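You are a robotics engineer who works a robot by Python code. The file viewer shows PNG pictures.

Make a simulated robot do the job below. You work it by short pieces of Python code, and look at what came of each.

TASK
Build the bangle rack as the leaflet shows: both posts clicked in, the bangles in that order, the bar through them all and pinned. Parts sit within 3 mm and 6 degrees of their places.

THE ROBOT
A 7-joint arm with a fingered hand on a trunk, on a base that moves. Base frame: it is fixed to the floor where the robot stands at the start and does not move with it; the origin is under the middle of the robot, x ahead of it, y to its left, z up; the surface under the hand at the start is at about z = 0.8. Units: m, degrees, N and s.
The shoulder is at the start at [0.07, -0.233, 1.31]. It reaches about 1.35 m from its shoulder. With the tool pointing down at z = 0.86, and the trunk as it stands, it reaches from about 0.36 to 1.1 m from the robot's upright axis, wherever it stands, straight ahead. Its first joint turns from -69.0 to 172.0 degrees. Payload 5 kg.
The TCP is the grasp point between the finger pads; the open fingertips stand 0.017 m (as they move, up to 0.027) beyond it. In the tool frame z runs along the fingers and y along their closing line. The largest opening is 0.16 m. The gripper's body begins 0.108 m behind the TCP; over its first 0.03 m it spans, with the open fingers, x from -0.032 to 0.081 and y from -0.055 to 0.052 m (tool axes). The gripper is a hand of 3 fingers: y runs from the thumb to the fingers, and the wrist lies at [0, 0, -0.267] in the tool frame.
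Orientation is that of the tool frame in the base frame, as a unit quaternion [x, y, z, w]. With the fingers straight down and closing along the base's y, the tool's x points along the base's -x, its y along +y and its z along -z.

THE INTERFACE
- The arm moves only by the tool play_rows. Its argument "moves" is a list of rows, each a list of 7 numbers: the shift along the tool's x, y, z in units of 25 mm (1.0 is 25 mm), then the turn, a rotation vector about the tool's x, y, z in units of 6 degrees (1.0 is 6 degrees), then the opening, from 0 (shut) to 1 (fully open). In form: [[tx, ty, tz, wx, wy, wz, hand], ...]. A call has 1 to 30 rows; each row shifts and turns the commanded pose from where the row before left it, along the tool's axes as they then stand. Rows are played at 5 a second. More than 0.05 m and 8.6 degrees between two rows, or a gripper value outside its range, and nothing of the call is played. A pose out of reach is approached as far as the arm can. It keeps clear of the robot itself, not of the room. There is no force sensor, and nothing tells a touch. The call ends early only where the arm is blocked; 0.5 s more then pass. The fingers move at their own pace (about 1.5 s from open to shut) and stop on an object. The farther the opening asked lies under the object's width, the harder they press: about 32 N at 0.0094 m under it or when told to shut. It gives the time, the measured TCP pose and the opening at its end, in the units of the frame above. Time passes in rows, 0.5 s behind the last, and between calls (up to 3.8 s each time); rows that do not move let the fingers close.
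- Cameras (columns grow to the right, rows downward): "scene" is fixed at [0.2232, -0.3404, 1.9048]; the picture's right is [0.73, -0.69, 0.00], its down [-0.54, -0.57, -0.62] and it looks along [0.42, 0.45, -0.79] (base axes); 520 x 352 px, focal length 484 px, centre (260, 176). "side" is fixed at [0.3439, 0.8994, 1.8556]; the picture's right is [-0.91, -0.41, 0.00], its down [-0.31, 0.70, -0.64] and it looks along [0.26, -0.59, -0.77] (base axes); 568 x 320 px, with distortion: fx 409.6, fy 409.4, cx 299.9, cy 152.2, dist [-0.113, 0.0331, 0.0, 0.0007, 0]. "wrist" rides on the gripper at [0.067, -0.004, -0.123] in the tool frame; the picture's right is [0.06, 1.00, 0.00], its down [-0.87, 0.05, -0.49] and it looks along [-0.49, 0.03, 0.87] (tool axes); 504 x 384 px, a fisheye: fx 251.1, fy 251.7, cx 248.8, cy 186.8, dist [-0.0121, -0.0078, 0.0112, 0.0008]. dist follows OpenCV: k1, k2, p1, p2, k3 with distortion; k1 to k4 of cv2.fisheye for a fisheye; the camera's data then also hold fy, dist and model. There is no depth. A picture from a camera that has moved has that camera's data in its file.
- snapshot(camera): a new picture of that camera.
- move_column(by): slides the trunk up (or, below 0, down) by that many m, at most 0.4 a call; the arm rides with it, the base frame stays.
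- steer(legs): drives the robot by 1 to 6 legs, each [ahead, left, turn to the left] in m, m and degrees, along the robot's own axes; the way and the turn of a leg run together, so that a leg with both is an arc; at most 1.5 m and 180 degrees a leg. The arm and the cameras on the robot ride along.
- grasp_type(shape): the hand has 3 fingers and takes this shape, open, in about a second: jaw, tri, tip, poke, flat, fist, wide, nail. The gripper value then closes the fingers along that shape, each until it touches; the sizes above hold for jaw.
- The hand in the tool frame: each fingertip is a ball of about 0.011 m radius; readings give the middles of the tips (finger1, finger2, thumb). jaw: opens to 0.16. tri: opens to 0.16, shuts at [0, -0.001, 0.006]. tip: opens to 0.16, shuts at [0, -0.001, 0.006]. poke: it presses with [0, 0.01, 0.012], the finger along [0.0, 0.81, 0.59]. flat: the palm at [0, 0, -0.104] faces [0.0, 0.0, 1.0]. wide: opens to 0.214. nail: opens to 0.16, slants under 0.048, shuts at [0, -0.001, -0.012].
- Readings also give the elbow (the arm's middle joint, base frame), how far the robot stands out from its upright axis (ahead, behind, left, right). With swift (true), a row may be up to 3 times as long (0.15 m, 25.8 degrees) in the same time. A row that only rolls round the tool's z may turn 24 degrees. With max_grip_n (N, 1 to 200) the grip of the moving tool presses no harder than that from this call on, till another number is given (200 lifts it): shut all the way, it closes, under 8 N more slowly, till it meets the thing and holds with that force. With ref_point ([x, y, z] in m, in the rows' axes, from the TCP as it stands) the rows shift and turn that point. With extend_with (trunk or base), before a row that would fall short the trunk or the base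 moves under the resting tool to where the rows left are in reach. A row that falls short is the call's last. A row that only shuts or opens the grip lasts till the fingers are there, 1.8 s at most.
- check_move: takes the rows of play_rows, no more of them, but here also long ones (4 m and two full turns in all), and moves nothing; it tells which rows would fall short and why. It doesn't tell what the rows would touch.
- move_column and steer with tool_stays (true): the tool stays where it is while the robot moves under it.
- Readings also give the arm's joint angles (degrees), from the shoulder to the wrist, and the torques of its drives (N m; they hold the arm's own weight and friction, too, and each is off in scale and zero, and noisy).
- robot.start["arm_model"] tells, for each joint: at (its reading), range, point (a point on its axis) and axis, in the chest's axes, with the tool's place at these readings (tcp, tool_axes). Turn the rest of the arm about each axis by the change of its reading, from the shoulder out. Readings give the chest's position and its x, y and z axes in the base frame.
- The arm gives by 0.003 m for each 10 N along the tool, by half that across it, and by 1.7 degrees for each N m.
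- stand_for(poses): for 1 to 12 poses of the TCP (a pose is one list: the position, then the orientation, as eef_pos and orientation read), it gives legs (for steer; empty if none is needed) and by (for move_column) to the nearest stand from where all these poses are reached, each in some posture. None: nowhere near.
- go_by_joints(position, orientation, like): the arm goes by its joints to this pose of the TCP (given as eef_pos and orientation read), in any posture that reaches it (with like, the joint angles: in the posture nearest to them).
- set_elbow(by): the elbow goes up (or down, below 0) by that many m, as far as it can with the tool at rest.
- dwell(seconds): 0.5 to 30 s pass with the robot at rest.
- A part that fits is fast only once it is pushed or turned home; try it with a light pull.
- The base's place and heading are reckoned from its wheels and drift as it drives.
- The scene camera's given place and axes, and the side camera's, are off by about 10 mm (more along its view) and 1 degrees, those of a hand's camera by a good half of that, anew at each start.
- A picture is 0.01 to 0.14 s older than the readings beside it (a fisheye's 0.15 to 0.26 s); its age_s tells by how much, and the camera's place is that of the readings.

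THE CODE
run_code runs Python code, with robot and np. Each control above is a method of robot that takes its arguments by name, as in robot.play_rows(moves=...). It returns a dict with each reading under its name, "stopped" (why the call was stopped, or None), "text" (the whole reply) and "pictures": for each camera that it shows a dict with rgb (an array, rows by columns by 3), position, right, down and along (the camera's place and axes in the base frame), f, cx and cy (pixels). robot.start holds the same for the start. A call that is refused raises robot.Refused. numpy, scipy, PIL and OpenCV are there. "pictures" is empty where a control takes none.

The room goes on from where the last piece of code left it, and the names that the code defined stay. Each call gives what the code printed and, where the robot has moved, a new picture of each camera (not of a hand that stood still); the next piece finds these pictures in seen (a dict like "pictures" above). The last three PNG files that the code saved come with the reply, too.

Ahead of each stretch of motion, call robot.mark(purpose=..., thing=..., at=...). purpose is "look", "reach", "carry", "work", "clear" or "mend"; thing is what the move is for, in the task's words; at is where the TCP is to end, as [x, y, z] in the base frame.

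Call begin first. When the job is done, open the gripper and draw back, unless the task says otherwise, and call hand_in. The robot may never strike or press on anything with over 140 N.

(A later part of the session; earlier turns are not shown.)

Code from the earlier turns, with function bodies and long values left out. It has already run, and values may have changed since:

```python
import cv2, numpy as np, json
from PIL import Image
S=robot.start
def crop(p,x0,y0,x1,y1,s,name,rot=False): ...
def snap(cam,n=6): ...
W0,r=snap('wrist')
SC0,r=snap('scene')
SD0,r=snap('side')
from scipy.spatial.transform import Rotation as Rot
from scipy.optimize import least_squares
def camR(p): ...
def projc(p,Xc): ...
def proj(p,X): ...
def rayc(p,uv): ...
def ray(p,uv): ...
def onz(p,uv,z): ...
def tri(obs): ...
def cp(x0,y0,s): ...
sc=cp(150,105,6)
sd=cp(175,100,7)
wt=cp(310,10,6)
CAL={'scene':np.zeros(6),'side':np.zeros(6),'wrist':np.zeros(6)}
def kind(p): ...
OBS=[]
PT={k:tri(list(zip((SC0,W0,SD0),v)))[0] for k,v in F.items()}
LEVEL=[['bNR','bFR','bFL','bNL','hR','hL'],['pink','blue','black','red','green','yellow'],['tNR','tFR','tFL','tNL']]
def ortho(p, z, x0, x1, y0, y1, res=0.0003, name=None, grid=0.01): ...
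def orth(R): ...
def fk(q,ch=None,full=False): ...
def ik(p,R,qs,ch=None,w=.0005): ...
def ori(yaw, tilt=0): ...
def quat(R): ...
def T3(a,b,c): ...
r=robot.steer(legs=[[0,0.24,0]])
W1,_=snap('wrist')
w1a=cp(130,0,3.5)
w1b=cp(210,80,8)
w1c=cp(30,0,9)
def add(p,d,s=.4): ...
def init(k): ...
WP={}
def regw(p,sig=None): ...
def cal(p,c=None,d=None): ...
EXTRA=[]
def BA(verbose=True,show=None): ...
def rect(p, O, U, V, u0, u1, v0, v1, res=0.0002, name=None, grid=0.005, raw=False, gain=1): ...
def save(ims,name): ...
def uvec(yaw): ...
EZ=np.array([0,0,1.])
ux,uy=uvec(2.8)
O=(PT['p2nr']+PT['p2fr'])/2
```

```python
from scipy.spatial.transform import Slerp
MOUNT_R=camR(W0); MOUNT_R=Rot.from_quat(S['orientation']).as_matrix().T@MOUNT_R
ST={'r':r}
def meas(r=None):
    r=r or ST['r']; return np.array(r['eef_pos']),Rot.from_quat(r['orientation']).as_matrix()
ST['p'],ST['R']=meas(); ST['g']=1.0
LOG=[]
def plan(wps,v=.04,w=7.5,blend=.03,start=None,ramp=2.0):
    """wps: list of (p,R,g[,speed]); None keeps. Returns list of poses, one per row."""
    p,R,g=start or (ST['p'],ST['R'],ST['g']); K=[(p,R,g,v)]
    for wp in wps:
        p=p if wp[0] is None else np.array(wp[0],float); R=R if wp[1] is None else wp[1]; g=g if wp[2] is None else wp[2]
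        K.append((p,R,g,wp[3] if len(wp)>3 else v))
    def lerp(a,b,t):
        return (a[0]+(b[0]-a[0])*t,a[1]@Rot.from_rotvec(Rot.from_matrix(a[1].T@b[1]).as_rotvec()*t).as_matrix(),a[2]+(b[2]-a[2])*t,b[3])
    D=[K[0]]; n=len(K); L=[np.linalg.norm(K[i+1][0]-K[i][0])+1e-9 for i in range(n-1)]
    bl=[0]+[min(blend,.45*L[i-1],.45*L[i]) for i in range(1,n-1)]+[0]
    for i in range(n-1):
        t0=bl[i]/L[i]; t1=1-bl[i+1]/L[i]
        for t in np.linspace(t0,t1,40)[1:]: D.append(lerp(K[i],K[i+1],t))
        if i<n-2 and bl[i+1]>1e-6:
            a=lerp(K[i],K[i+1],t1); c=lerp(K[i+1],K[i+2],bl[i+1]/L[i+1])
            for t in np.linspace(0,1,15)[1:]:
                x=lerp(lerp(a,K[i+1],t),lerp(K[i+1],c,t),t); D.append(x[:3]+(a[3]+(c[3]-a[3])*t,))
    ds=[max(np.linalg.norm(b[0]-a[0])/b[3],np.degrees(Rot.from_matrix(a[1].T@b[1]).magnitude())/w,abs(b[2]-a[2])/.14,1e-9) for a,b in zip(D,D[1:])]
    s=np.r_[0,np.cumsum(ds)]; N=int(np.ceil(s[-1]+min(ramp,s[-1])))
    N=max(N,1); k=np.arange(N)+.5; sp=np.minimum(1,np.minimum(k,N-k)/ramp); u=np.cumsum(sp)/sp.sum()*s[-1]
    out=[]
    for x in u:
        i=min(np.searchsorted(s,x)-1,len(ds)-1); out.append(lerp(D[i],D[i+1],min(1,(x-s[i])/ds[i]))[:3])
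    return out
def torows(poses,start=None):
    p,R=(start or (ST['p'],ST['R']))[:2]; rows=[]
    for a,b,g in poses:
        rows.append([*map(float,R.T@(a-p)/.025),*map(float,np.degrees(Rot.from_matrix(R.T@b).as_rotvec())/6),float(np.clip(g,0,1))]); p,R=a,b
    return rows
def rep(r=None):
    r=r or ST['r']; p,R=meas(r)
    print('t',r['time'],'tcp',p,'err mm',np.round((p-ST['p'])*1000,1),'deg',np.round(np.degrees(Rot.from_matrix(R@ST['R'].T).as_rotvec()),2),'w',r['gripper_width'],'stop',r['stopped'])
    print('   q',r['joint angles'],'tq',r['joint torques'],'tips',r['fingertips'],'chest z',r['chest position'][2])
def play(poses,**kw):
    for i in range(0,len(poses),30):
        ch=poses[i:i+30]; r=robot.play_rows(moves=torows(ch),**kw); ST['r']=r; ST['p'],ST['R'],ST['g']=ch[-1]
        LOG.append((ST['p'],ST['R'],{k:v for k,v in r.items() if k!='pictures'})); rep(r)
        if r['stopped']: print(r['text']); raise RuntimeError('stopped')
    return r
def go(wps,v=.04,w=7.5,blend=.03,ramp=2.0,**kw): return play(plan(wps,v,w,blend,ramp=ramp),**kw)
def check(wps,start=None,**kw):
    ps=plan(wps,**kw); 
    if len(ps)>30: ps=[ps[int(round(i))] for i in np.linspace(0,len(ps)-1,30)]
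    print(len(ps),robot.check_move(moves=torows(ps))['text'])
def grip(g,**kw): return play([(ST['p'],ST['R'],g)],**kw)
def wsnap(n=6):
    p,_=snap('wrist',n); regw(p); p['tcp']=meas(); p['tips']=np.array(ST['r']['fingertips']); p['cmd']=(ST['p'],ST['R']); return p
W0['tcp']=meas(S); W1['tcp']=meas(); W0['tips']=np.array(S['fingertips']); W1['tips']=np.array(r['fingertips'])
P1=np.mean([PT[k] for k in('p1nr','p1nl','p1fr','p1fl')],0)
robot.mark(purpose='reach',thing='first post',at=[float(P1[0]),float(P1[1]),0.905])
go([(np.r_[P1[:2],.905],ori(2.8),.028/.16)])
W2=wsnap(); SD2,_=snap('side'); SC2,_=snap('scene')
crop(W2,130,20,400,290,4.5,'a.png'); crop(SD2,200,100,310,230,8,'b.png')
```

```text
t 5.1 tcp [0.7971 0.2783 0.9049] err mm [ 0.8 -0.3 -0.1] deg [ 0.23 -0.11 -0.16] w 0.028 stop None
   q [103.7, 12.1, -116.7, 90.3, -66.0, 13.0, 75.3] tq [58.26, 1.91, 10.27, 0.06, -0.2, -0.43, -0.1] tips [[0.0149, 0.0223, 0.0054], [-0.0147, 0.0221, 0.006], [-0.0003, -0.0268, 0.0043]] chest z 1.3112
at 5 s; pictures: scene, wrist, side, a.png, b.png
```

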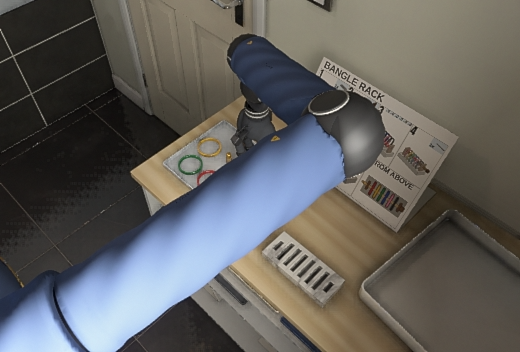

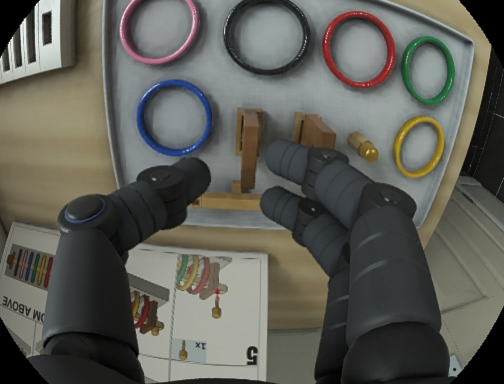

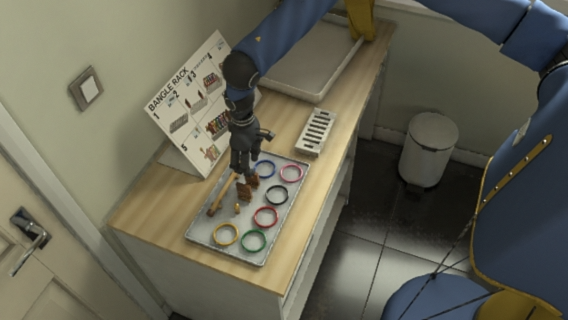

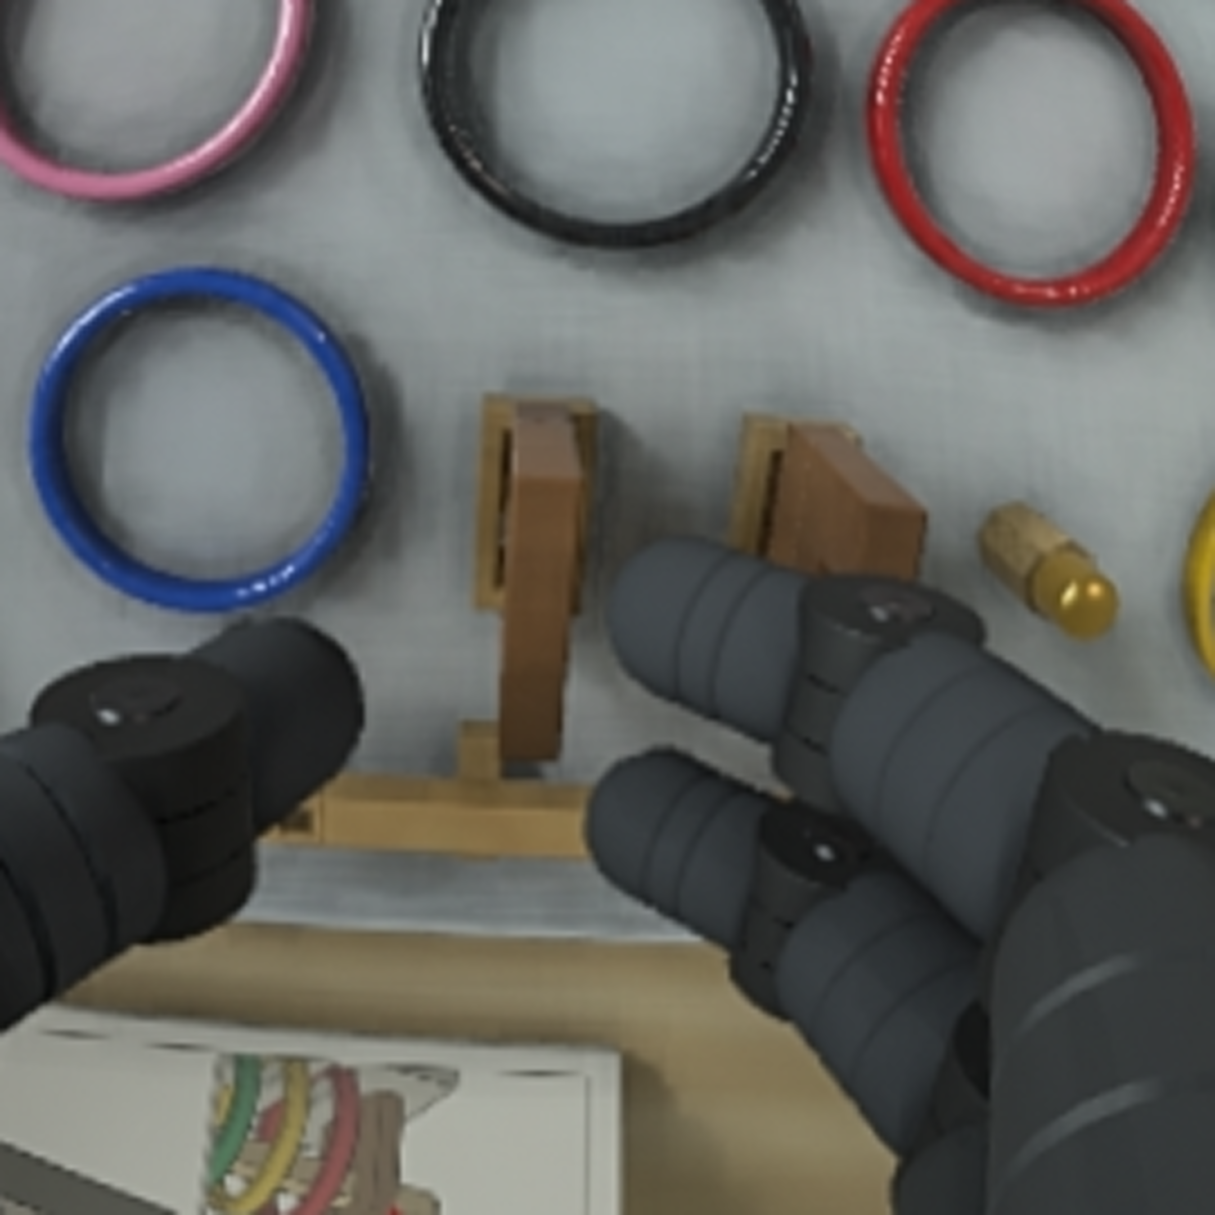

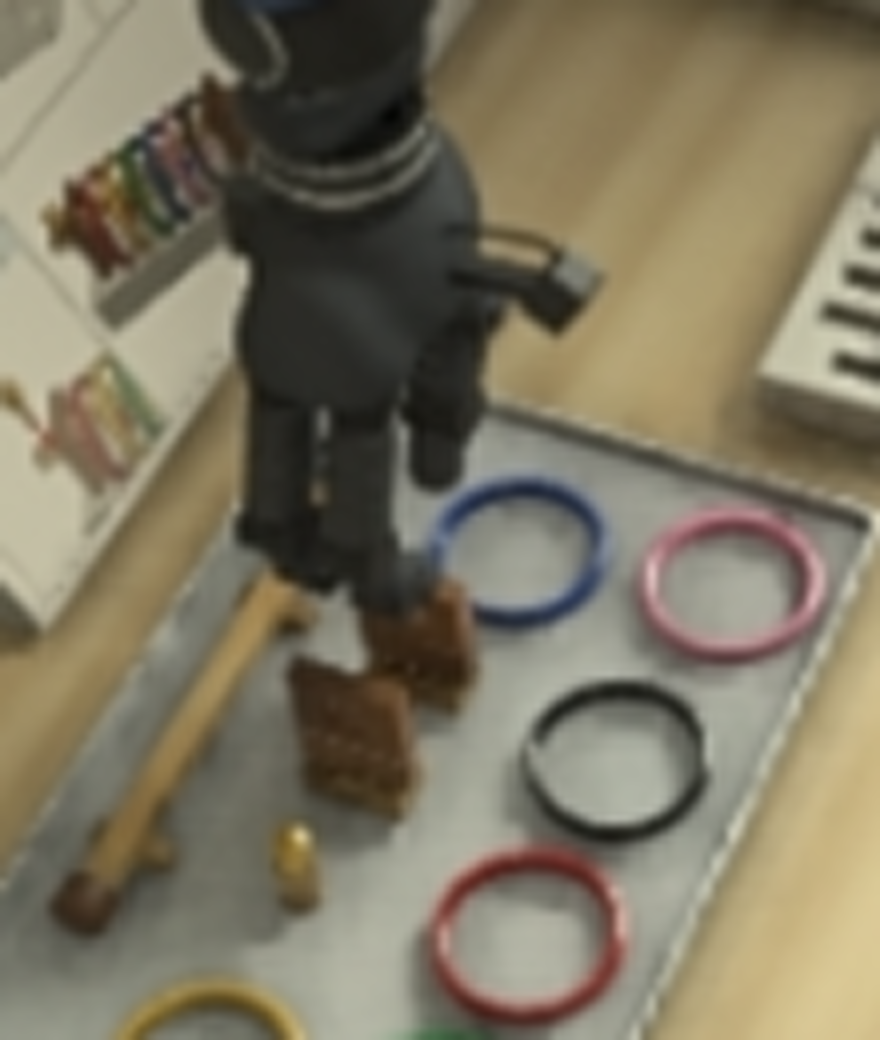

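```python
from scipy.ndimage import map_coordinates
def sample(im,uv):
    uv=np.asarray(uv); return np.stack([map_coordinates(im[...,c].astype(float),[uv[...,1],uv[...,0]],order=1,mode='nearest') for c in range(3)],-1)
def edge(im,uv,n,half=3.,fn=None,sign=0):
    t=np.arange(-half-1,half+1.01,.25); pr=sample(im,uv[None]+t[:,None]*n[None])
    if fn is not None:
        v=fn(pr); g=(v[6:]-v[:-6])*(sign or 1); g=np.abs(g) if sign==0 else g
    else: g=np.linalg.norm(pr[6:]-pr[:-6],axis=1)
    tt=t[3:-3]; i=np.argmax(g)
    if i==0 or i==len(g)-1 or g[i]<=0: return None,0
    a=i; b=i
    while a>0 and g[a-1]>.5*g[i]: a-=1
    while b<len(g)-1 and g[b+1]>.5*g[i]: b+=1
    w=g[a:b+1]-.5*g[i]; return uv+n*(w@tt[a:b+1]/w.sum()),g[i]
# nominal mount in the tool frame
Ms=[(p['tcp'][1].T@(p['position']-p['tcp'][0]),p['tcp'][1].T@camR(p)) for p in (W0,W1,W2)]
MP=np.mean([m[0] for m in Ms],0); MR=orth(np.mean([m[1] for m in Ms],0)); print(MP,MR,[m[0] for m in Ms])
def toolcam(p,c=None):
    q={k:v for k,v in p.items()}; q['position']=MP; q['right'],q['down'],q['along']=MR.T
    return cal(q,CAL['wrist'] if c is None else c,np.zeros(6))
def fitball(p,c0,a0,a1,r0,half=3):
    c=np.array(c0,float); r=r0
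    for it in range(2):
        E=[]
        for a in np.radians(np.linspace(a0,a1,25)):
            n=np.array([np.cos(a),np.sin(a)]); e,g=edge(p['rgb'],c+r*n,n,half)
            if e is not None and g>12: E.append(e)
        E=np.array(E); s=least_squares(lambda x:np.linalg.norm(E-x[:2],axis=1)-x[2],[*c,r],loss='soft_l1',f_scale=.3); c=s.x[:2]; r=s.x[2]; half=2
    keep=np.abs(s.fun)<.6
    return c,r,E[keep],np.std(s.fun)
w2=cp(130,20,4.5)
BALL=[]
for nm,p,c0,a0,a1,r0,i in [('f1',W2,w2(690,617),110,270,18,0),('f2',W2,w2(660,822),110,270,16,1),('th',W2,w2(283,697),-90,50,17.5,2),
                         ('f1o',W1,w1a(890,578),170,290,15,0),('tho',W1,(97,170),-100,20,15,2)]:
    c,r_,E,sd_=fitball(p,c0,a0,a1,r0); tc=toolcam(p); X=p['tips'][i]
    print(nm,c,r_,len(E),sd_,'pred',proj(tc,X)[0],.011/np.linalg.norm(X-MP)*251); BALL.append((p,i,E))
tc=toolcam(W2)
def onplane(p,uv,O,n):
    d=ray(p,uv); return p['position']+d*(((np.array(O)-p['position'])@n)/(d@n))[:,None]
ex=np.array([1.,0,0])
print('f1 distal joint',onplane(tc,w2(892,608),[.027,0,0],ex),'mid joint',onplane(tc,w2(1172,778),[.028,0,0],ex))
print('f2 distal joint',onplane(tc,w2(815,838),[-.003,0,0],ex))
print('th distal joint',onplane(tc,w2(138,700),[.012,0,0],ex),'mid',onplane(tc,(83,209),[.013,0,0],ex))
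print('open f1',onplane(tc,w1a(965,592),[.027,0,0],ex),onplane(tc,w1a(1035,722),[.028,0,0],ex),'th',onplane(tc,cp(0,50,5)(392,612),[.012,0,0],ex),onplane(tc,cp(0,50,5)(318,812),[.013,0,0],ex))
```

```text
[ 0.0663 -0.0039 -0.1231] [[ 0.06   -0.8693 -0.4907]
 [ 0.9982  0.0526  0.0288]
 [ 0.0008 -0.4915  0.8709]] [array([ 0.068 , -0.0048, -0.1234]), array([ 0.0652, -0.0032, -0.123 ]), array([ 0.0657, -0.0039, -0.123 ])]
f1 [282.5893 157.3488] 18.24100022700804 19 0.3386490706576224 pred [289.241  158.7808] 19.60160271330502
f2 [276.5655 203.0128] 17.23007695925433 25 0.19014189790346817 pred [282.1993 203.2203] 17.858629924745923
th [190.098  176.9595] 20.428700133998483 25 0.1568053355326586 pred [200.5442 179.6502] 18.969327409619495
f1o [383.7558 164.5866] 14.930888580482808 25 0.14183695538754257 pred [391.4087 168.5758] 16.495414902884388
tho [ 96.1127 170.8148] 17.03105434288657 25 0.16966431825426553 pred [102.5824 173.411 ] 16.35940043571703
f1 distal joint [[ 0.027   0.0363 -0.0154]] mid joint [[ 0.028   0.0513 -0.0506]]
f2 distal joint [[-0.003   0.0336 -0.0136]]
th distal joint [[ 0.012  -0.0435 -0.0158]] mid [[ 0.013  -0.0683 -0.05  ]]
open f1 [[ 0.027   0.0771 -0.0238]] [[ 0.028   0.0636 -0.0593]] th [[ 0.012  -0.0947 -0.0159]] [[ 0.013  -0.0772 -0.0536]]
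at 5 s; pictures: none, as the robot has not moved
```

```python
def rel(p,r):
    t,R=meas(r); return R.T@(p['position']-t), np.degrees(Rot.from_matrix(MR.T@R.T@camR(p)).as_rotvec())
print(rel(ST['r']['pictures']['wrist'],ST['r']), rel(seen['wrist'],ST['r']), rel(W2,ST['r']), rel(S['pictures']['wrist'],S),rel(W0,S))
for i in range(3):
    r_=robot.snapshot(camera='wrist'); print(r_['pictures']['wrist']['position'],r_['pictures']['wrist']['right'],[k for k in r_])
print(ST['r']['pictures']['wrist']['position'],seen['wrist']['position'],W2['position'])
```

```text
Traceback (most recent call last):
  File "code15", line 4, in <module>
    print(rel(ST['r']['pictures']['wrist'],ST['r']), rel(seen['wrist'],ST['r']), rel(W2,ST['r']), rel(S['pictures']['wrist'],S),rel(W0,S))
              ~~~~~~~~~~~~~~~~~~~^^^^^^^^^
KeyError: 'wrist'
at 5 s; pictures: none, as the robot has not moved
```

```python
print(rel(seen['wrist'],ST['r']), rel(W2,ST['r']), rel(S['pictures']['wrist'],S),rel(W0,S),sep='\n')
for i in range(3):
    r_=robot.snapshot(camera='wrist'); print(r_['pictures']['wrist']['position'],r_['pictures']['wrist']['right'],[k for k in r_])
print(seen['wrist']['position'],W2['position'],W2['tcp'][0], W2['cmd'][0]+W2['cmd'][1]@np.array([.067,-.004,-.123]))
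print(robot.check_move(moves=[[0,0,0,0,0,0,ST['g']]])['text'])
```

```text
(array([ 0.0657, -0.0039, -0.123 ]), array([ 0.1197,  0.0269, -0.0752]))
(array([ 0.0657, -0.0039, -0.123 ]), array([ 0.1197,  0.0269, -0.0752]))
(array([ 0.068 , -0.0048, -0.1234]), array([-0.0969,  0.01  ,  0.0443]))
(array([ 0.068 , -0.0048, -0.1234]), array([-0.0969,  0.01  ,  0.0443]))
[0.7314 0.2709 1.0277] [-0.1072  0.9943  0.0028] ['stopped', 'text', 'taken', 'pictures']
[0.7314 0.2709 1.0277] [-0.1072  0.9943  0.0028] ['stopped', 'text', 'taken', 'pictures']
[0.7314 0.2709 1.0277] [-0.1072  0.9943  0.0028] ['stopped', 'text', 'taken', 'pictures']
[0.7314 0.2709 1.0277] [0.7314 0.2709 1.0277] [0.7971 0.2783 0.9049] [0.7296 0.2713 1.028 ]
every row is in reach
fingertips at the last pose, as now bent (base frame): [[0.781, 0.301, 0.9], [0.811, 0.302, 0.9], [0.798, 0.254, 0.902]]
at 5 s; pictures: scene, wrist, side
```

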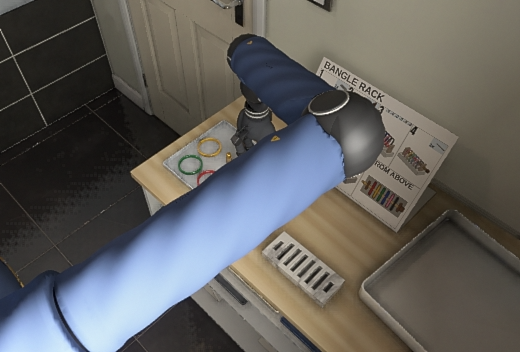

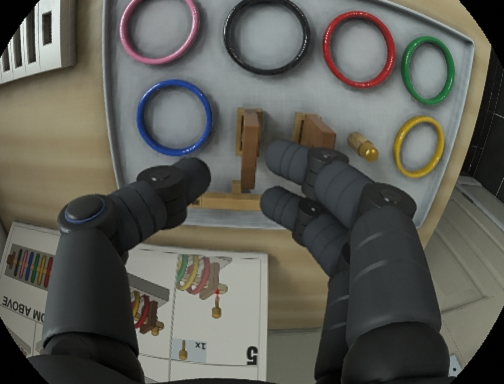

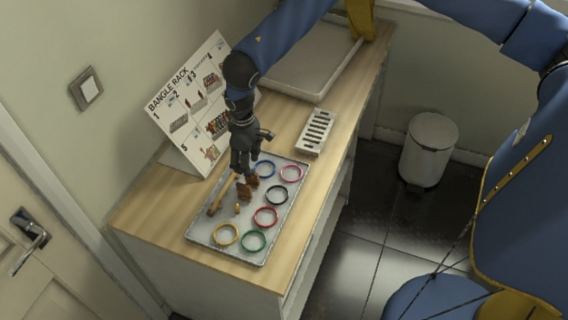

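```python
MP=np.array([.067,-.004,-.123])
def tcp_of(p): R=camR(p)@MR.T; return p['position']-R@MP,R
for p in (W0,W1,W2): p['tcp']=tcp_of(p)
RING=dict(R=.033,a=.003,b=.0045)
def ring_sil(cam,c,n,phi,side,R=None,a=None,b=None,e0=None):
    R=R or RING['R']; a=a or RING['a']; b=b or RING['b']
    n=n/np.linalg.norm(n); e0=np.array([1.,0,0]) if e0 is None else e0; e1=e0-n*(e0@n); e1/=np.linalg.norm(e1); e2=np.cross(n,e1)
    er=np.cos(phi)[:,None]*e1+np.sin(phi)[:,None]*e2; C=c+R*er; d=C-cam['position']; dr=(d*er).sum(1); dn=d@n
    s=np.sign(dn)*side; Nr=dn*s; Nn=-dr*s; L=np.sqrt(a*a*Nr**2+b*b*Nn**2)
    X=C+er*(a*a*Nr/L)[:,None]+n*(b*b*Nn/L)[:,None]; N=er*Nr[:,None]+n*Nn[:,None]; N/=np.linalg.norm(N,axis=1)[:,None]
    uv=proj(cam,X); T=np.cross(n,er); t=proj(cam,X+1e-4*T)-uv; t/=np.linalg.norm(t,axis=1)[:,None]; nn=np.c_[t[:,1],-t[:,0]]
    nn*=np.sign(((proj(cam,X+1e-4*N)-uv)*nn).sum(1))[:,None]
    return uv,nn
def ring_edges(p,cam,c,n,half=2.5,thr=20,N=60,e0=None,mask=None,fn=None):
    out=[]; phi=np.linspace(0,2*np.pi,N,endpoint=False); H,Wd=p['rgb'].shape[:2]
    for side in(1,-1):
        uv,nn=ring_sil(cam,c,n,phi,side,e0=e0)
        for f,u,m in zip(phi,uv,nn):
            if not(3<u[0]<Wd-4 and 3<u[1]<H-4): continue
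            if mask is not None and mask(u,f,side): continue
            e,g=edge(p['rgb'],u,m,half,fn=fn,sign=-1 if fn else 0)
            if e is not None and g>thr: out.append((f,side,*e))
    return np.array(out)
def ring_res(cam,c,n,E,e0=None,**k):
    uv,nn=ring_sil(cam,c,n,E[:,0],E[:,1],e0=e0,**k); return ((E[:,2:]-uv)*nn).sum(1)
COL=['red','yellow','green','blue','pink','black']
for nm,p in(('W0',W0),('W1',W1),('W2',W2)):
  for k in ['blue','red','green','yellow','black','pink']:
    cam=cal(p); x=np.r_[PT[k][:2],.033,.003,.0045]
    for it in range(3):
        RING.update(R=x[2],a=x[3],b=x[4]); E=ring_edges(p,cam,np.r_[x[:2],PT[k][2]],EZ)
        s=least_squares(lambda x:ring_res(cam,np.r_[x[:2],PT[k][2]],EZ,E,R=x[2],a=x[3],b=x[4]),x,loss='soft_l1',f_scale=.3,x_scale=.001); x=s.x
    print(nm,k,np.round(x*1000,2),len(E),np.round(np.std(s.fun),2))
```

```text
W0 blue [788.82 209.78  33.17   3.1    5.21] 113 0.78
W0 red [703.52 368.63  33.76   1.73   6.16] 107 0.85
W0 green [699.1  452.31  33.94  -0.23   6.09] 110 0.74
W0 yellow [784.46 465.04  33.55   0.01   4.21] 97 0.94
W0 black [707.67 284.77  33.39   2.66   5.69] 106 0.53
W0 pink [704.77 192.29  33.95  -0.     0.  ] 120 0.92
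W1 blue [788.35 208.22  33.41   0.    11.37] 102 0.9
W1 red [703.64 369.03  33.34   2.79   6.02] 113 0.72
W1 green [700.11 453.95  33.22   2.99   7.01] 111 0.97
W1 yellow [783.72 467.86  33.24   1.86   5.97] 114 0.83
W1 black [706.4  282.85  34.07  -0.    11.17] 105 0.9
W1 pink [702.69 191.76  33.74   0.     0.  ] 119 0.95
W2 blue [788.82 210.04  33.11   1.21   8.1 ] 106 0.91
W2 red [703.29 369.42  33.39   2.2    6.48] 116 0.82
W2 green [699.84 453.32  33.44   2.49   5.86] 110 0.64
W2 yellow [784.   467.73  33.25   2.2    5.8 ] 109 0.57
W2 black [707.51 285.47  33.57   2.43   8.51] 78 0.73
W2 pink [701.86 189.78  34.24   1.57  -0.  ] 82 0.87
at 5 s; pictures: none, as the robot has not moved
```

```python
FN={'red':lambda v:v[...,0]*.6-v[...,1],'green':lambda v:v[...,1]*.6-v[...,0],'blue':lambda v:v[...,2]*.6-v[...,0],'yellow':lambda v:v[...,0]*.7-v[...,2],'black':lambda v:-v.mean(-1),'pink':lambda v:(v[...,0]-v[...,1])*1.2}
for nm,p in(('W0',W0),('W1',W1),('W2',W2)):
  for k in ['blue','red','green','yellow','black','pink']:
    cam=cal(p); x=np.r_[PT[k][:2],.033,.003,.0045]
    for it in range(3):
        RING.update(R=x[2],a=x[3],b=x[4]); E=ring_edges(p,cam,np.r_[x[:2],PT[k][2]],EZ,fn=FN[k],thr=12,half=3 if it==0 else 2)
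        s=least_squares(lambda x:ring_res(cam,np.r_[x[:2],PT[k][2]],EZ,E,R=x[2],a=x[3],b=x[4]),x,loss='soft_l1',f_scale=.3,x_scale=.001); x=s.x
    print(nm,k,np.round(x*1000,2),len(E),np.round(np.std(s.fun),2))
crop(W2,385,25,470,190,7,'a.png')
```

```text
W0 blue [788.81 210.06  33.34   2.89   6.19] 120 0.16
W0 red [703.78 369.24  33.22   3.06   5.49] 120 0.13
W0 green [700.26 452.98  33.13   3.43   5.46] 120 0.27
W0 yellow [784.14 467.99  32.97   3.97   5.19] 119 0.12
W0 black [707.81 284.81  33.31   2.84   5.63] 117 0.25
W0 pink [702.79 191.87  33.42   2.87   5.78] 120 0.16
W1 blue [788.88 209.15  33.52   2.69   6.9 ] 120 0.35
W1 red [703.38 369.04  33.49   2.79   6.81] 120 0.17
W1 green [699.71 453.52  33.36   3.1    5.96] 120 0.19
W1 yellow [784.06 468.    33.38   3.21   5.86] 120 0.15
W1 black [707.52 284.83  33.52   2.55   9.02] 112 0.64
W1 pink [702.63 190.58  33.69   2.75   5.46] 120 0.15
W2 blue [788.75 210.02  33.35   2.17   6.99] 119 0.43
W2 red [703.43 369.58  33.44   2.41   6.32] 120 0.31
W2 green [699.74 453.68  33.42   2.35   5.94] 119 0.34
W2 yellow [783.98 468.34  33.35   2.46   5.76] 120 0.19
W2 black [707.51 285.42  33.53   2.44   8.64] 85 0.56
W2 pink [703.01 191.48  33.47   2.33   5.82] 86 0.28
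at 5 s; pictures: a.png
```

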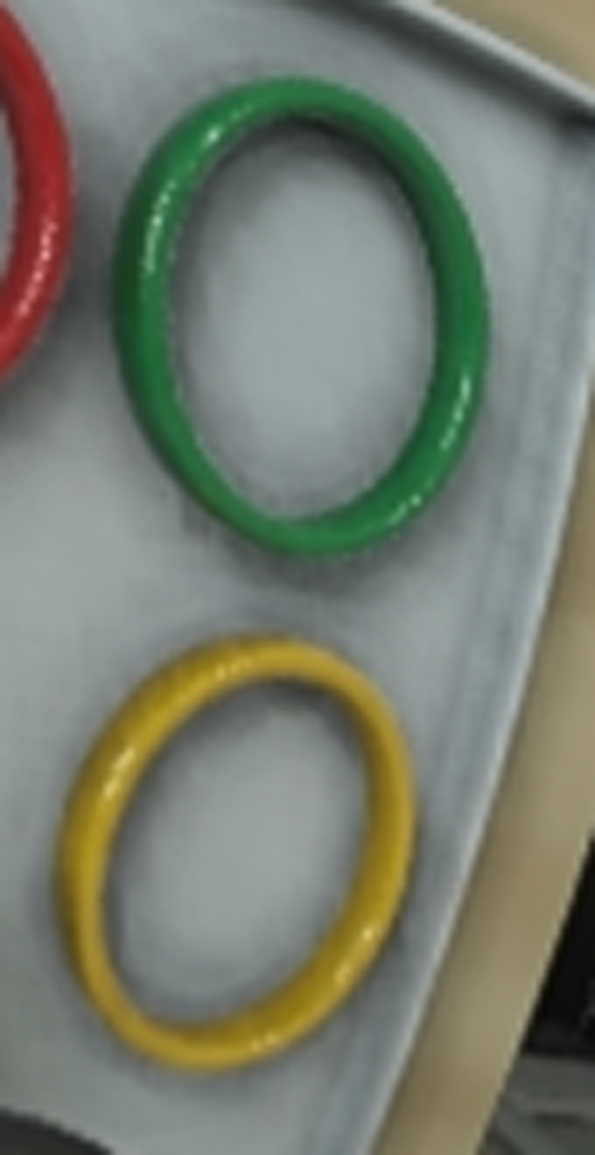

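```python
RING.update(R=.0334,a=.0026,b=.0057)
def ring_obs(p,k,s=.25,mask=None):
    cam=cal(p); x=PT[k][:2].copy()
    for it in range(3):
        E=ring_edges(p,cam,np.r_[x,PT[k][2]],EZ,fn=FN[k],thr=12,half=3.5 if it==0 else 2,mask=mask)
        r_=least_squares(lambda x:ring_res(cam,np.r_[x,PT[k][2]],EZ,E),x,loss='soft_l1',f_scale=.3,x_scale=.001); x=r_.x
    OBS[:]=[o for o in OBS if not(o[0]==k and o[1] is p)]
    OBS.append((k,p,proj(cam,np.r_[x,PT[k][2]])[0],s)); return x,len(E),np.std(r_.fun)
for p in (W0,W1,W2):
    for k in COL: ring_obs(p,k,.5 if k=='black' or (p is W2 and k=='pink') else .25)
add(W2,{'p1nr':w2(512,479),'p1nl':w2(583,480),'p1fr':w2(499,759),'p1fl':w2(559,760),'p2nr':w2(866,510),'p2nl':w2(928,511)},.35)
add(W2,{'pin':w2(1077,597)},.8)
add(W2,{'barhole':w2(295,824)},.6)
for i in WP: 
    if WP[i][0] is not W0: WP[i][2]=np.array([.0003]*3+[np.radians(.07)]*3)
TIPNOM=np.array([[.015,0,.006],[-.015,0,.006],[0,0,.005]])
BALLS=[]
def addball(p,i,E,X=None):
    if X is None: X=TIPNOM[i].copy(); X[1]=p['tips'][i][1]
    BALLS.append((p,i,rayc(p,E),X))
for p,i,E in BALL: addball(p,i,E)
PT['_rad']=np.array([.0105,.0115,0])
def ballres(C,Pn):
    c=C['wrist']; pos=MP+MR@c[:3]; R=MR@Rot.from_rotvec(c[3:]).as_matrix(); out=[]
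    for p,i,d,X in BALLS:
        D=d@R.T; v=X-pos; dist=np.linalg.norm(np.cross(D,v),axis=1)
        out+=list((dist-Pn['_rad'][int(i==2)])/.0004/np.sqrt(len(d)/3))
    out+=list((Pn['_rad']-[.0105,.0115,0])/.001)
    return out
EXTRA[:]=[ballres]
BA()
print(np.round(ballres(CAL,PT),1))
```

```text
rms 0.4860253222109161
scene [ 4.5275 -6.5006 -6.6024] [-0.0119  0.0104 -0.6949]
side [ 1.4745  0.6243 -8.1848] [-0.058  -0.5789  0.2863]
wrist [ 4.0092 -0.1072  0.3778] [ 0.0373  0.5819 -0.0202]
wrist sd [0.5722 0.4683 0.5798] [0.1744 0.1383 0.1526]
  d [ 0.1 -0.2 -0.3] [0.02 0.04 0.08]
  d [0.  0.2 0.1] [ 0.01 -0.01 -0.  ]
  d [-0.  -0.2  0. ] [-0.01  0.   -0.02]
_rad [0.0096 0.011  0.    ]
bFL [0.7357 0.1021 0.8251]
bFR [ 0.7475 -0.0991  0.8253]
bNL [0.6514 0.0967 0.8252]
bNR [ 0.664  -0.1031  0.8253]
barhole [0.8671 0.2402 0.8258]
black [0.7083 0.2899 0.8087]
blue [0.79   0.2148 0.8088]
green [0.6994 0.4587 0.8087]
hL [0.6945 0.081  0.8252]
hR [ 0.7042 -0.0838  0.8251]
knob [0.8564 0.4357 0.822 ]
p1fl [0.8198 0.2905 0.8711]
p1fr [0.8206 0.2809 0.8711]
p1nl [0.7739 0.2882 0.8711]
p1nr [0.7747 0.2783 0.8712]
p2fl [0.8166 0.3432 0.8711]
p2fr [0.8174 0.3329 0.8712]
p2nl [0.7711 0.3405 0.8712]
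p2nr [0.7724 0.3306 0.8712]
pin [0.7907 0.3898 0.8402]
pink [0.7041 0.1958 0.8089]
red [0.7036 0.3742 0.8088]
tFL [0.8895 0.5317 0.8111]
tFR [0.9097 0.1534 0.8109]
tNL [0.6415 0.5175 0.8109]
tNR [0.663  0.1404 0.8109]
yellow [0.7838 0.474  0.8088]
[ 0.8  0.7  0.4  0.1  0.1 -0.  -0.2 -0.4 -0.5 -0.7 -0.4 -1.1 -0.8 -0.7 -0.7 -0.7 -0.5 -0.3 -0.2  1.2  0.9  0.6  0.5  0.3  0.2 -0.1 -0.3 -0.2 -0.4 -0.4 -0.6
 -0.8 -0.7 -0.8 -0.7 -0.7 -0.7 -0.5 -0.4 -0.4 -0.5 -0.2  0.1  0.4  0.4  0.4  0.4  0.2  0.  -0.1 -0.3 -0.3 -0.4 -0.4 -0.6 -0.6 -0.6 -0.7 -0.6 -0.6 -0.5 -0.4
 -0.5 -0.4 -0.4 -0.4 -0.1  0.1  0.2  0.4  0.5  0.4  0.4  0.4  0.5  0.5  0.5  0.3  0.4  0.3  0.3  0.4  0.3  0.4  0.4  0.3  0.4  0.4  0.4  0.4  0.4  0.2  0.2
  0.3  0.5  0.7  0.7  0.8  0.6  0.5  0.4  0.4  0.4  0.2  0.2  0.3  0.2  0.2  0.2  0.1 -0.   0.  -0.  -0.   0.  -0.1 -0.3 -0.2 -0.1 -0.9 -0.5  0. ]
at 5 s; pictures: none, as the robot has not moved
```

```python
tc=toolcam(W2)
print('f1 distal joint',onplane(tc,w2(892,608),[.0265,0,0],ex),'mid joint',onplane(tc,w2(1172,778),[.028,0,0],ex))
print('f2 distal joint',onplane(tc,w2(815,838),[-.0035,0,0],ex))
print('th distal joint',onplane(tc,w2(138,700),[.013,0,0],ex),'mid',onplane(tc,(83,209),[.014,0,0],ex))
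print('open f1',onplane(tc,w1a(965,592),[.0265,0,0],ex),onplane(tc,w1a(1035,722),[.028,0,0],ex),'th',onplane(tc,cp(0,50,5)(392,612),[.013,0,0],ex),onplane(tc,cp(0,50,5)(318,812),[.014,0,0],ex))
print(W2['tcp'][0]-ST['p'],np.degrees(Rot.from_matrix(W2['tcp'][1]@ST['R'].T).as_rotvec()))
ux,uy=uvec(3.0); O=(PT['p1nr']+PT['p1fr'])/2; O[2]=.8
save([rect(p,O,ux,EZ,-.035,.035,0,.08,.00016,gain=1.5) for p in (W0,)]+[ortho(W2,.871,.76,.83,.26,.35,.00014,grid=.005)],'a.png')
```

```text
f1 distal joint [[ 0.0265  0.0415 -0.0156]] mid joint [[ 0.028   0.0561 -0.0519]]
f2 distal joint [[-0.0035  0.0387 -0.0144]]
th distal joint [[ 0.013  -0.0377 -0.02  ]] mid [[ 0.014  -0.0617 -0.0535]]
open f1 [[ 0.0265  0.0834 -0.0236]] [[ 0.028   0.0685 -0.0606]] th [[ 0.013  -0.087  -0.0205]] [[ 0.014  -0.0703 -0.057 ]]
[ 0.0018 -0.0001 -0.0003] [ 0.2054  0.0085 -0.086 ]
at 5 s; pictures: a.png
```

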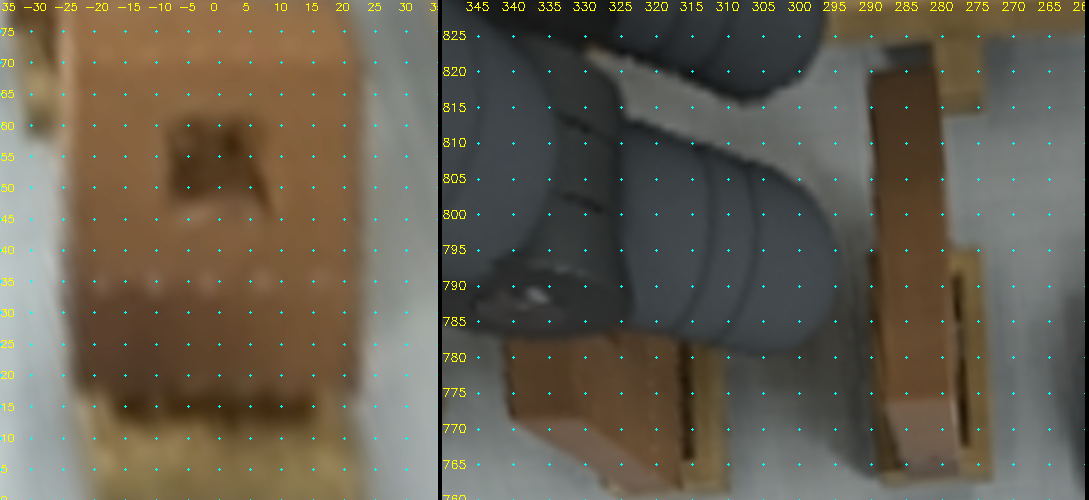

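```python
def sync(p): ST['p'],ST['R']=p['tcp'][0].copy(),p['tcp'][1].copy()
def wsnap(n=6,do_sync=False):
    p,_=snap('wrist',n); regw(p,[.0003]*3+[np.radians(.07)]*3); p['tcp']=tcp_of(p); p['tips']=np.array(ST['r']['fingertips']); p['cmd']=(ST['p'],ST['R']); p['w']=ST['r']['gripper_width']
    print('  cam-tcp',p['tcp'][0],'err',np.round((p['tcp'][0]-ST['p'])*1000,1),np.round(np.degrees(Rot.from_matrix(p['tcp'][1]@ST['R'].T).as_rotvec()),2))
    if do_sync: sync(p)
    return p
sync(W2)
P1=np.mean([PT[k] for k in('p1nr','p1nl','p1fr','p1fl')],0); ux,uy=uvec(3.0)
G1=P1+uy*.001; G1[2]=.8707
robot.mark(purpose='reach',thing='first post',at=G1.tolist())
go([(np.r_[G1[:2],.89],ori(3.0),.024/.16),(G1,None,None)],v=.015,blend=.006)
grip(0,max_grip_n=40)
W3=wsnap(); crop(W3,170,90,330,250,7,'a.png')
```

```text
t 6.5 tcp [0.7953 0.2848 0.8706] err mm [-1.9 -0.7 -0.1] deg [-0.58  0.1  -0.36] w 0.0237 stop None
   q [101.9, 10.6, -118.2, 89.0, -64.8, 11.8, 75.6] tq [59.47, 2.69, 10.47, 0.9, -0.06, -0.53, 0.07] tips [[0.0149, 0.0223, 0.0054], [-0.0147, 0.0221, 0.006], [0.0005, -0.0244, 0.0049]] chest z 1.3093
t 7.9 tcp [0.7957 0.2857 0.8713] err mm [-1.5  0.2  0.6] deg [-0.46  0.1  -0.25] w 0.0068 stop None
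   q [101.9, 10.6, -118.2, 89.0, -64.7, 11.8, 75.6] tq [59.0, 3.05, 10.29, 0.67, -0.38, -0.59, 0.02] tips [[0.015, 0.0127, 0.0063], [-0.0148, 0.013, 0.0054], [-0.0001, -0.0132, 0.0038]] chest z 1.3092
  cam-tcp [0.797  0.2856 0.8719] err [-0.2  0.1  1.2] [-0.37  0.07 -0.18]
at 8 s; pictures: scene, wrist, side, a.png
```

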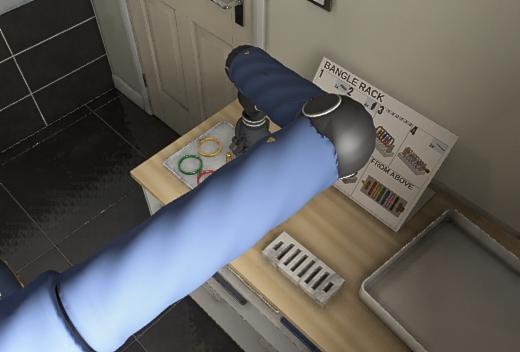

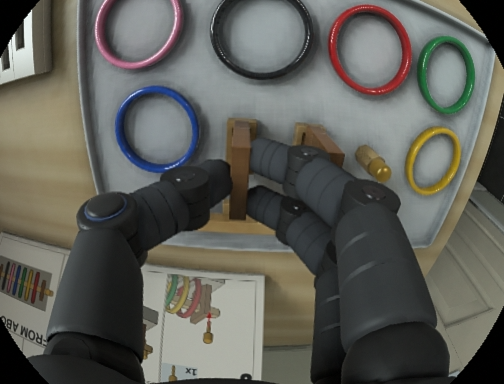

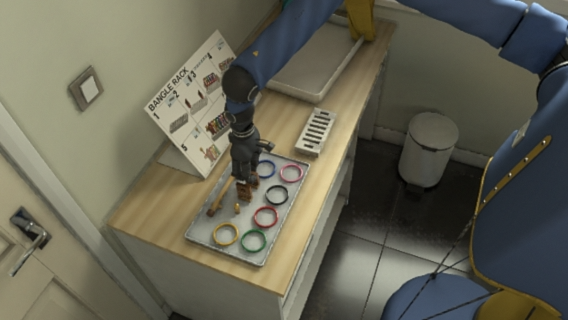

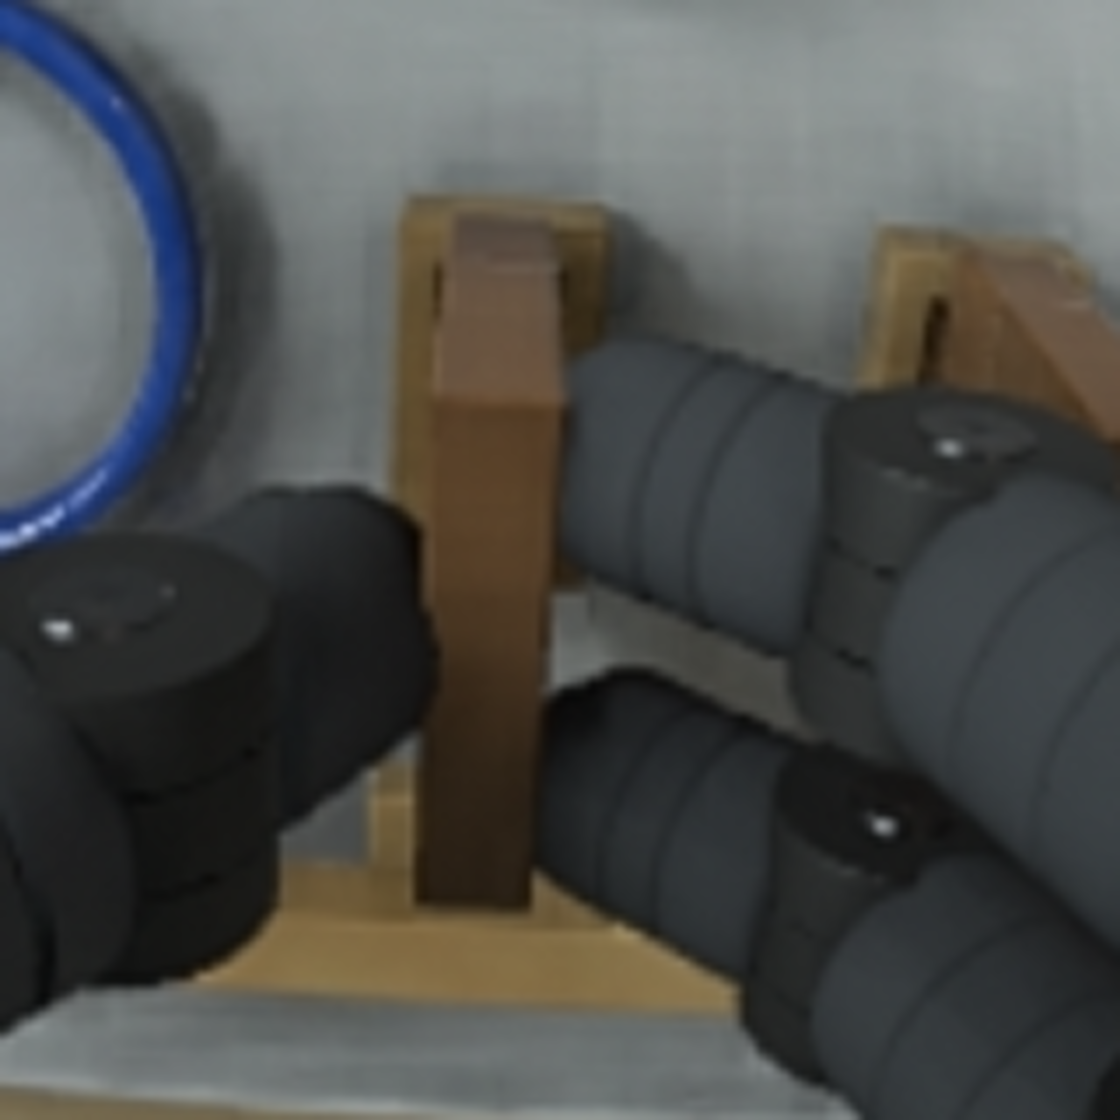

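```python
for k in ['red','yellow','green','blue']: print(k,ring_obs(W3,k))
hR=PT['hR'].copy(); yawB=np.degrees(np.arctan2(-(PT['hL']-PT['hR'])[0],(PT['hL']-PT['hR'])[1])); print(yawB)
robot.mark(purpose='carry',thing='first post',at=[float(hR[0]),float(hR[1]),.908])
go([(np.r_[ST['p'][:2],.89],None,None,.012),(np.r_[ST['p'][:2],.935],None,None,.03),(np.r_[hR[:2]+[0,.01],.935],ori(yawB),None,.045),(np.r_[hR[:2],.908],None,None,.02)],blend=.03)
W4=wsnap(); crop(W4,150,30,430,250,4.5,'a.png')
```

```text
red (array([0.7039, 0.3753]), 116, np.float64(0.526049361437275))
yellow (array([0.7844, 0.4758]), 120, np.float64(0.3657375389969898))
green (array([0.6995, 0.4603]), 116, np.float64(0.5192221001490328))
blue (array([0.7909, 0.2152]), 117, np.float64(0.5213415948652473))
3.377864460527301
t 12.1 tcp [ 0.703  -0.0813  0.9104] err mm [-1.2  2.5  2.4] deg [-0.34 -0.01 -0.28] w 0.0042 stop None
   q [112.5, 46.6, -127.2, 111.9, -66.0, 6.3, 58.6] tq [46.89, -7.74, 10.21, 2.01, -0.19, -0.57, -0.08] tips [[0.0147, 0.0069, 0.0029], [-0.0146, 0.0064, 0.0038], [-0.0003, -0.0051, 0.001]] chest z 1.3095
  cam-tcp [ 0.7044 -0.0809  0.9099] err [0.2 2.9 1.9] [-0.3  -0.01 -0.09]
at 12 s; pictures: scene, wrist, side, a.png
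```

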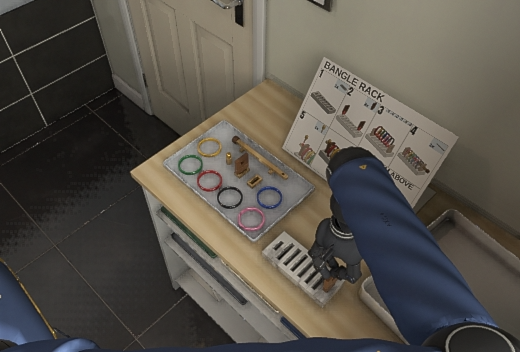

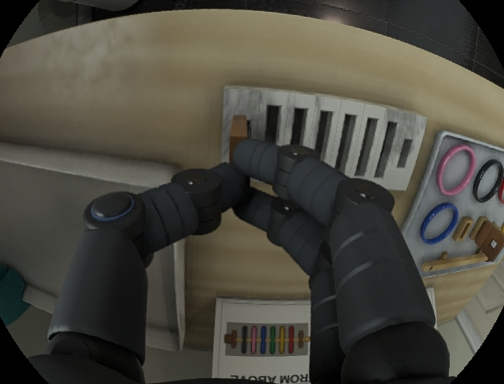

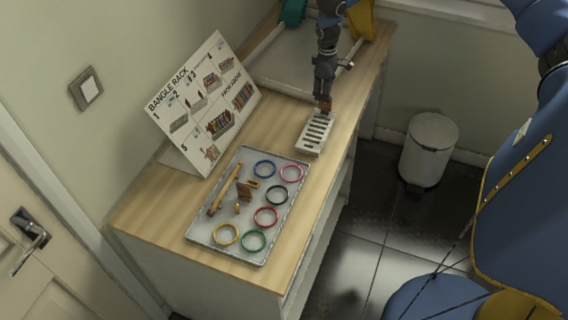

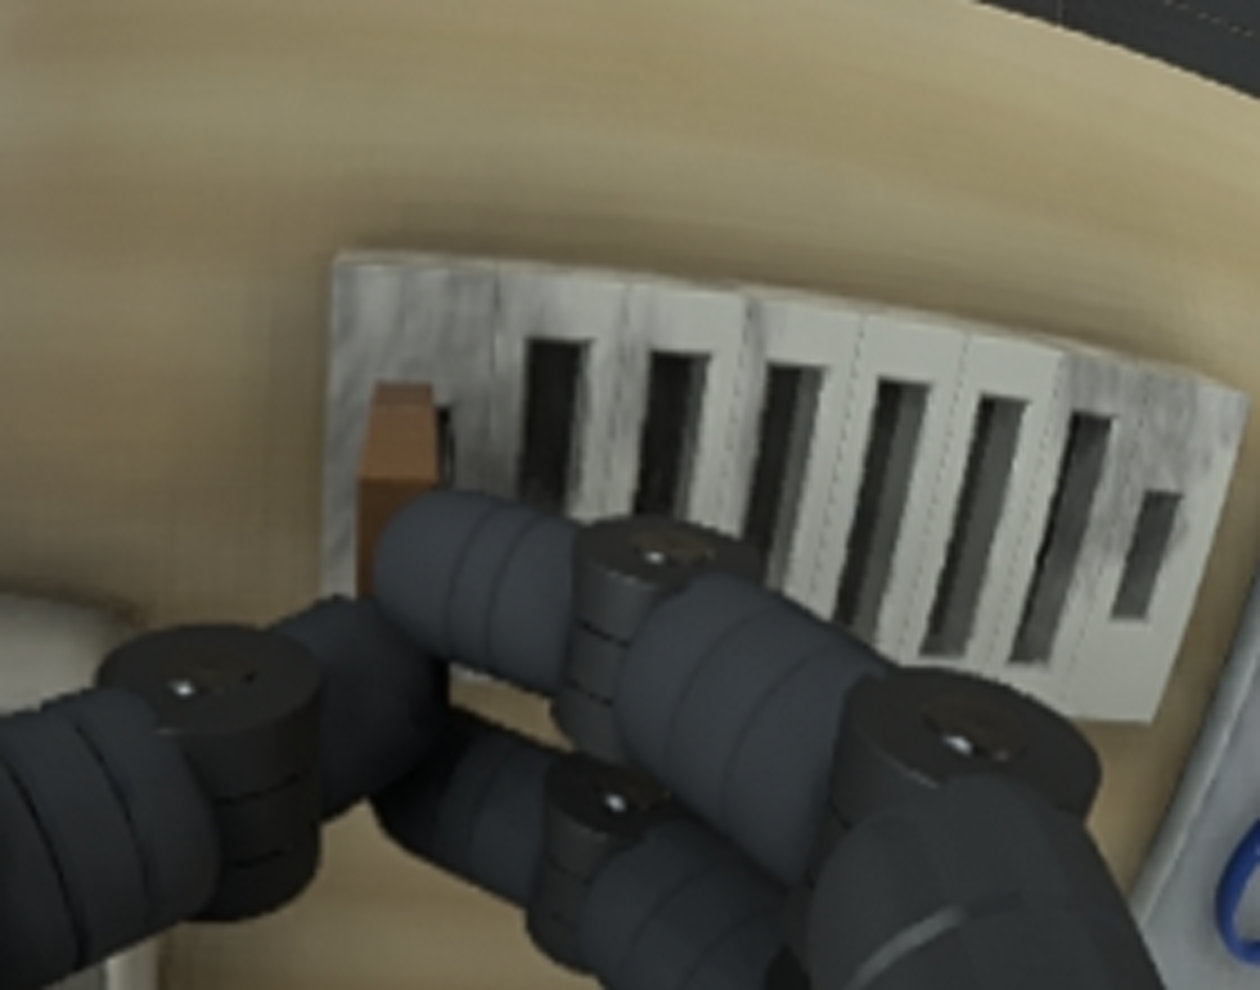

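```python
SD4,_=snap('side'); SC4,_=snap('scene')
crop(W4,205,100,285,230,9,'a.png'); crop(SD4,295,60,355,140,13,'b.png'); crop(SC4,295,235,365,315,13,'c.png')
w4=cp(150,30,4.5); tc=toolcam(W4); c4=cal(W4)
for nm,a,b in(('top near edge',w4(360,479),w4(436,480)),('bottom near edge',w4(375,384),w4(432,384))):
    d=ray(tc,[a,b]); ang=np.arccos(d[0]@d[1]); dist=.010/ang; X=tc['position']+dist*d.mean(0); print(nm,dist,'tool',X,'world',W4['tcp'][0]+W4['tcp'][1]@X)
    print('   at x=.023',onplane(tc,[a,b],[.023,0,0],ex))
w3=cp(170,90,7)
print('W3 top near',onplane(tc,[w3(438,404),w3(564,404)],[.023,0,0],ex),'bottom',onplane(tc,[w3(455,215),w3(552,217)],[.023,0,0],ex))
```

```text
top near edge 0.14956186345664846 tool [ 0.0208 -0.0019  0.0195] world [ 0.6837 -0.0841  0.8904]
   at x=.023 [[ 0.023  -0.0066  0.0122]
 [ 0.023   0.0029  0.0135]]
bottom near edge 0.20070624120028435 tool [ 0.0213 -0.0026  0.0727] world [ 0.6833 -0.0851  0.8372]
   at x=.023 [[ 0.023  -0.0073  0.0644]
 [ 0.023   0.0023  0.0667]]
W3 top near [[ 0.023  -0.0042 -0.0055]
 [ 0.023   0.0048 -0.0041]] bottom [[ 0.023  -0.0053  0.0483]
 [ 0.023   0.0043  0.0497]]
at 12 s; pictures: a.png, b.png, c.png
```

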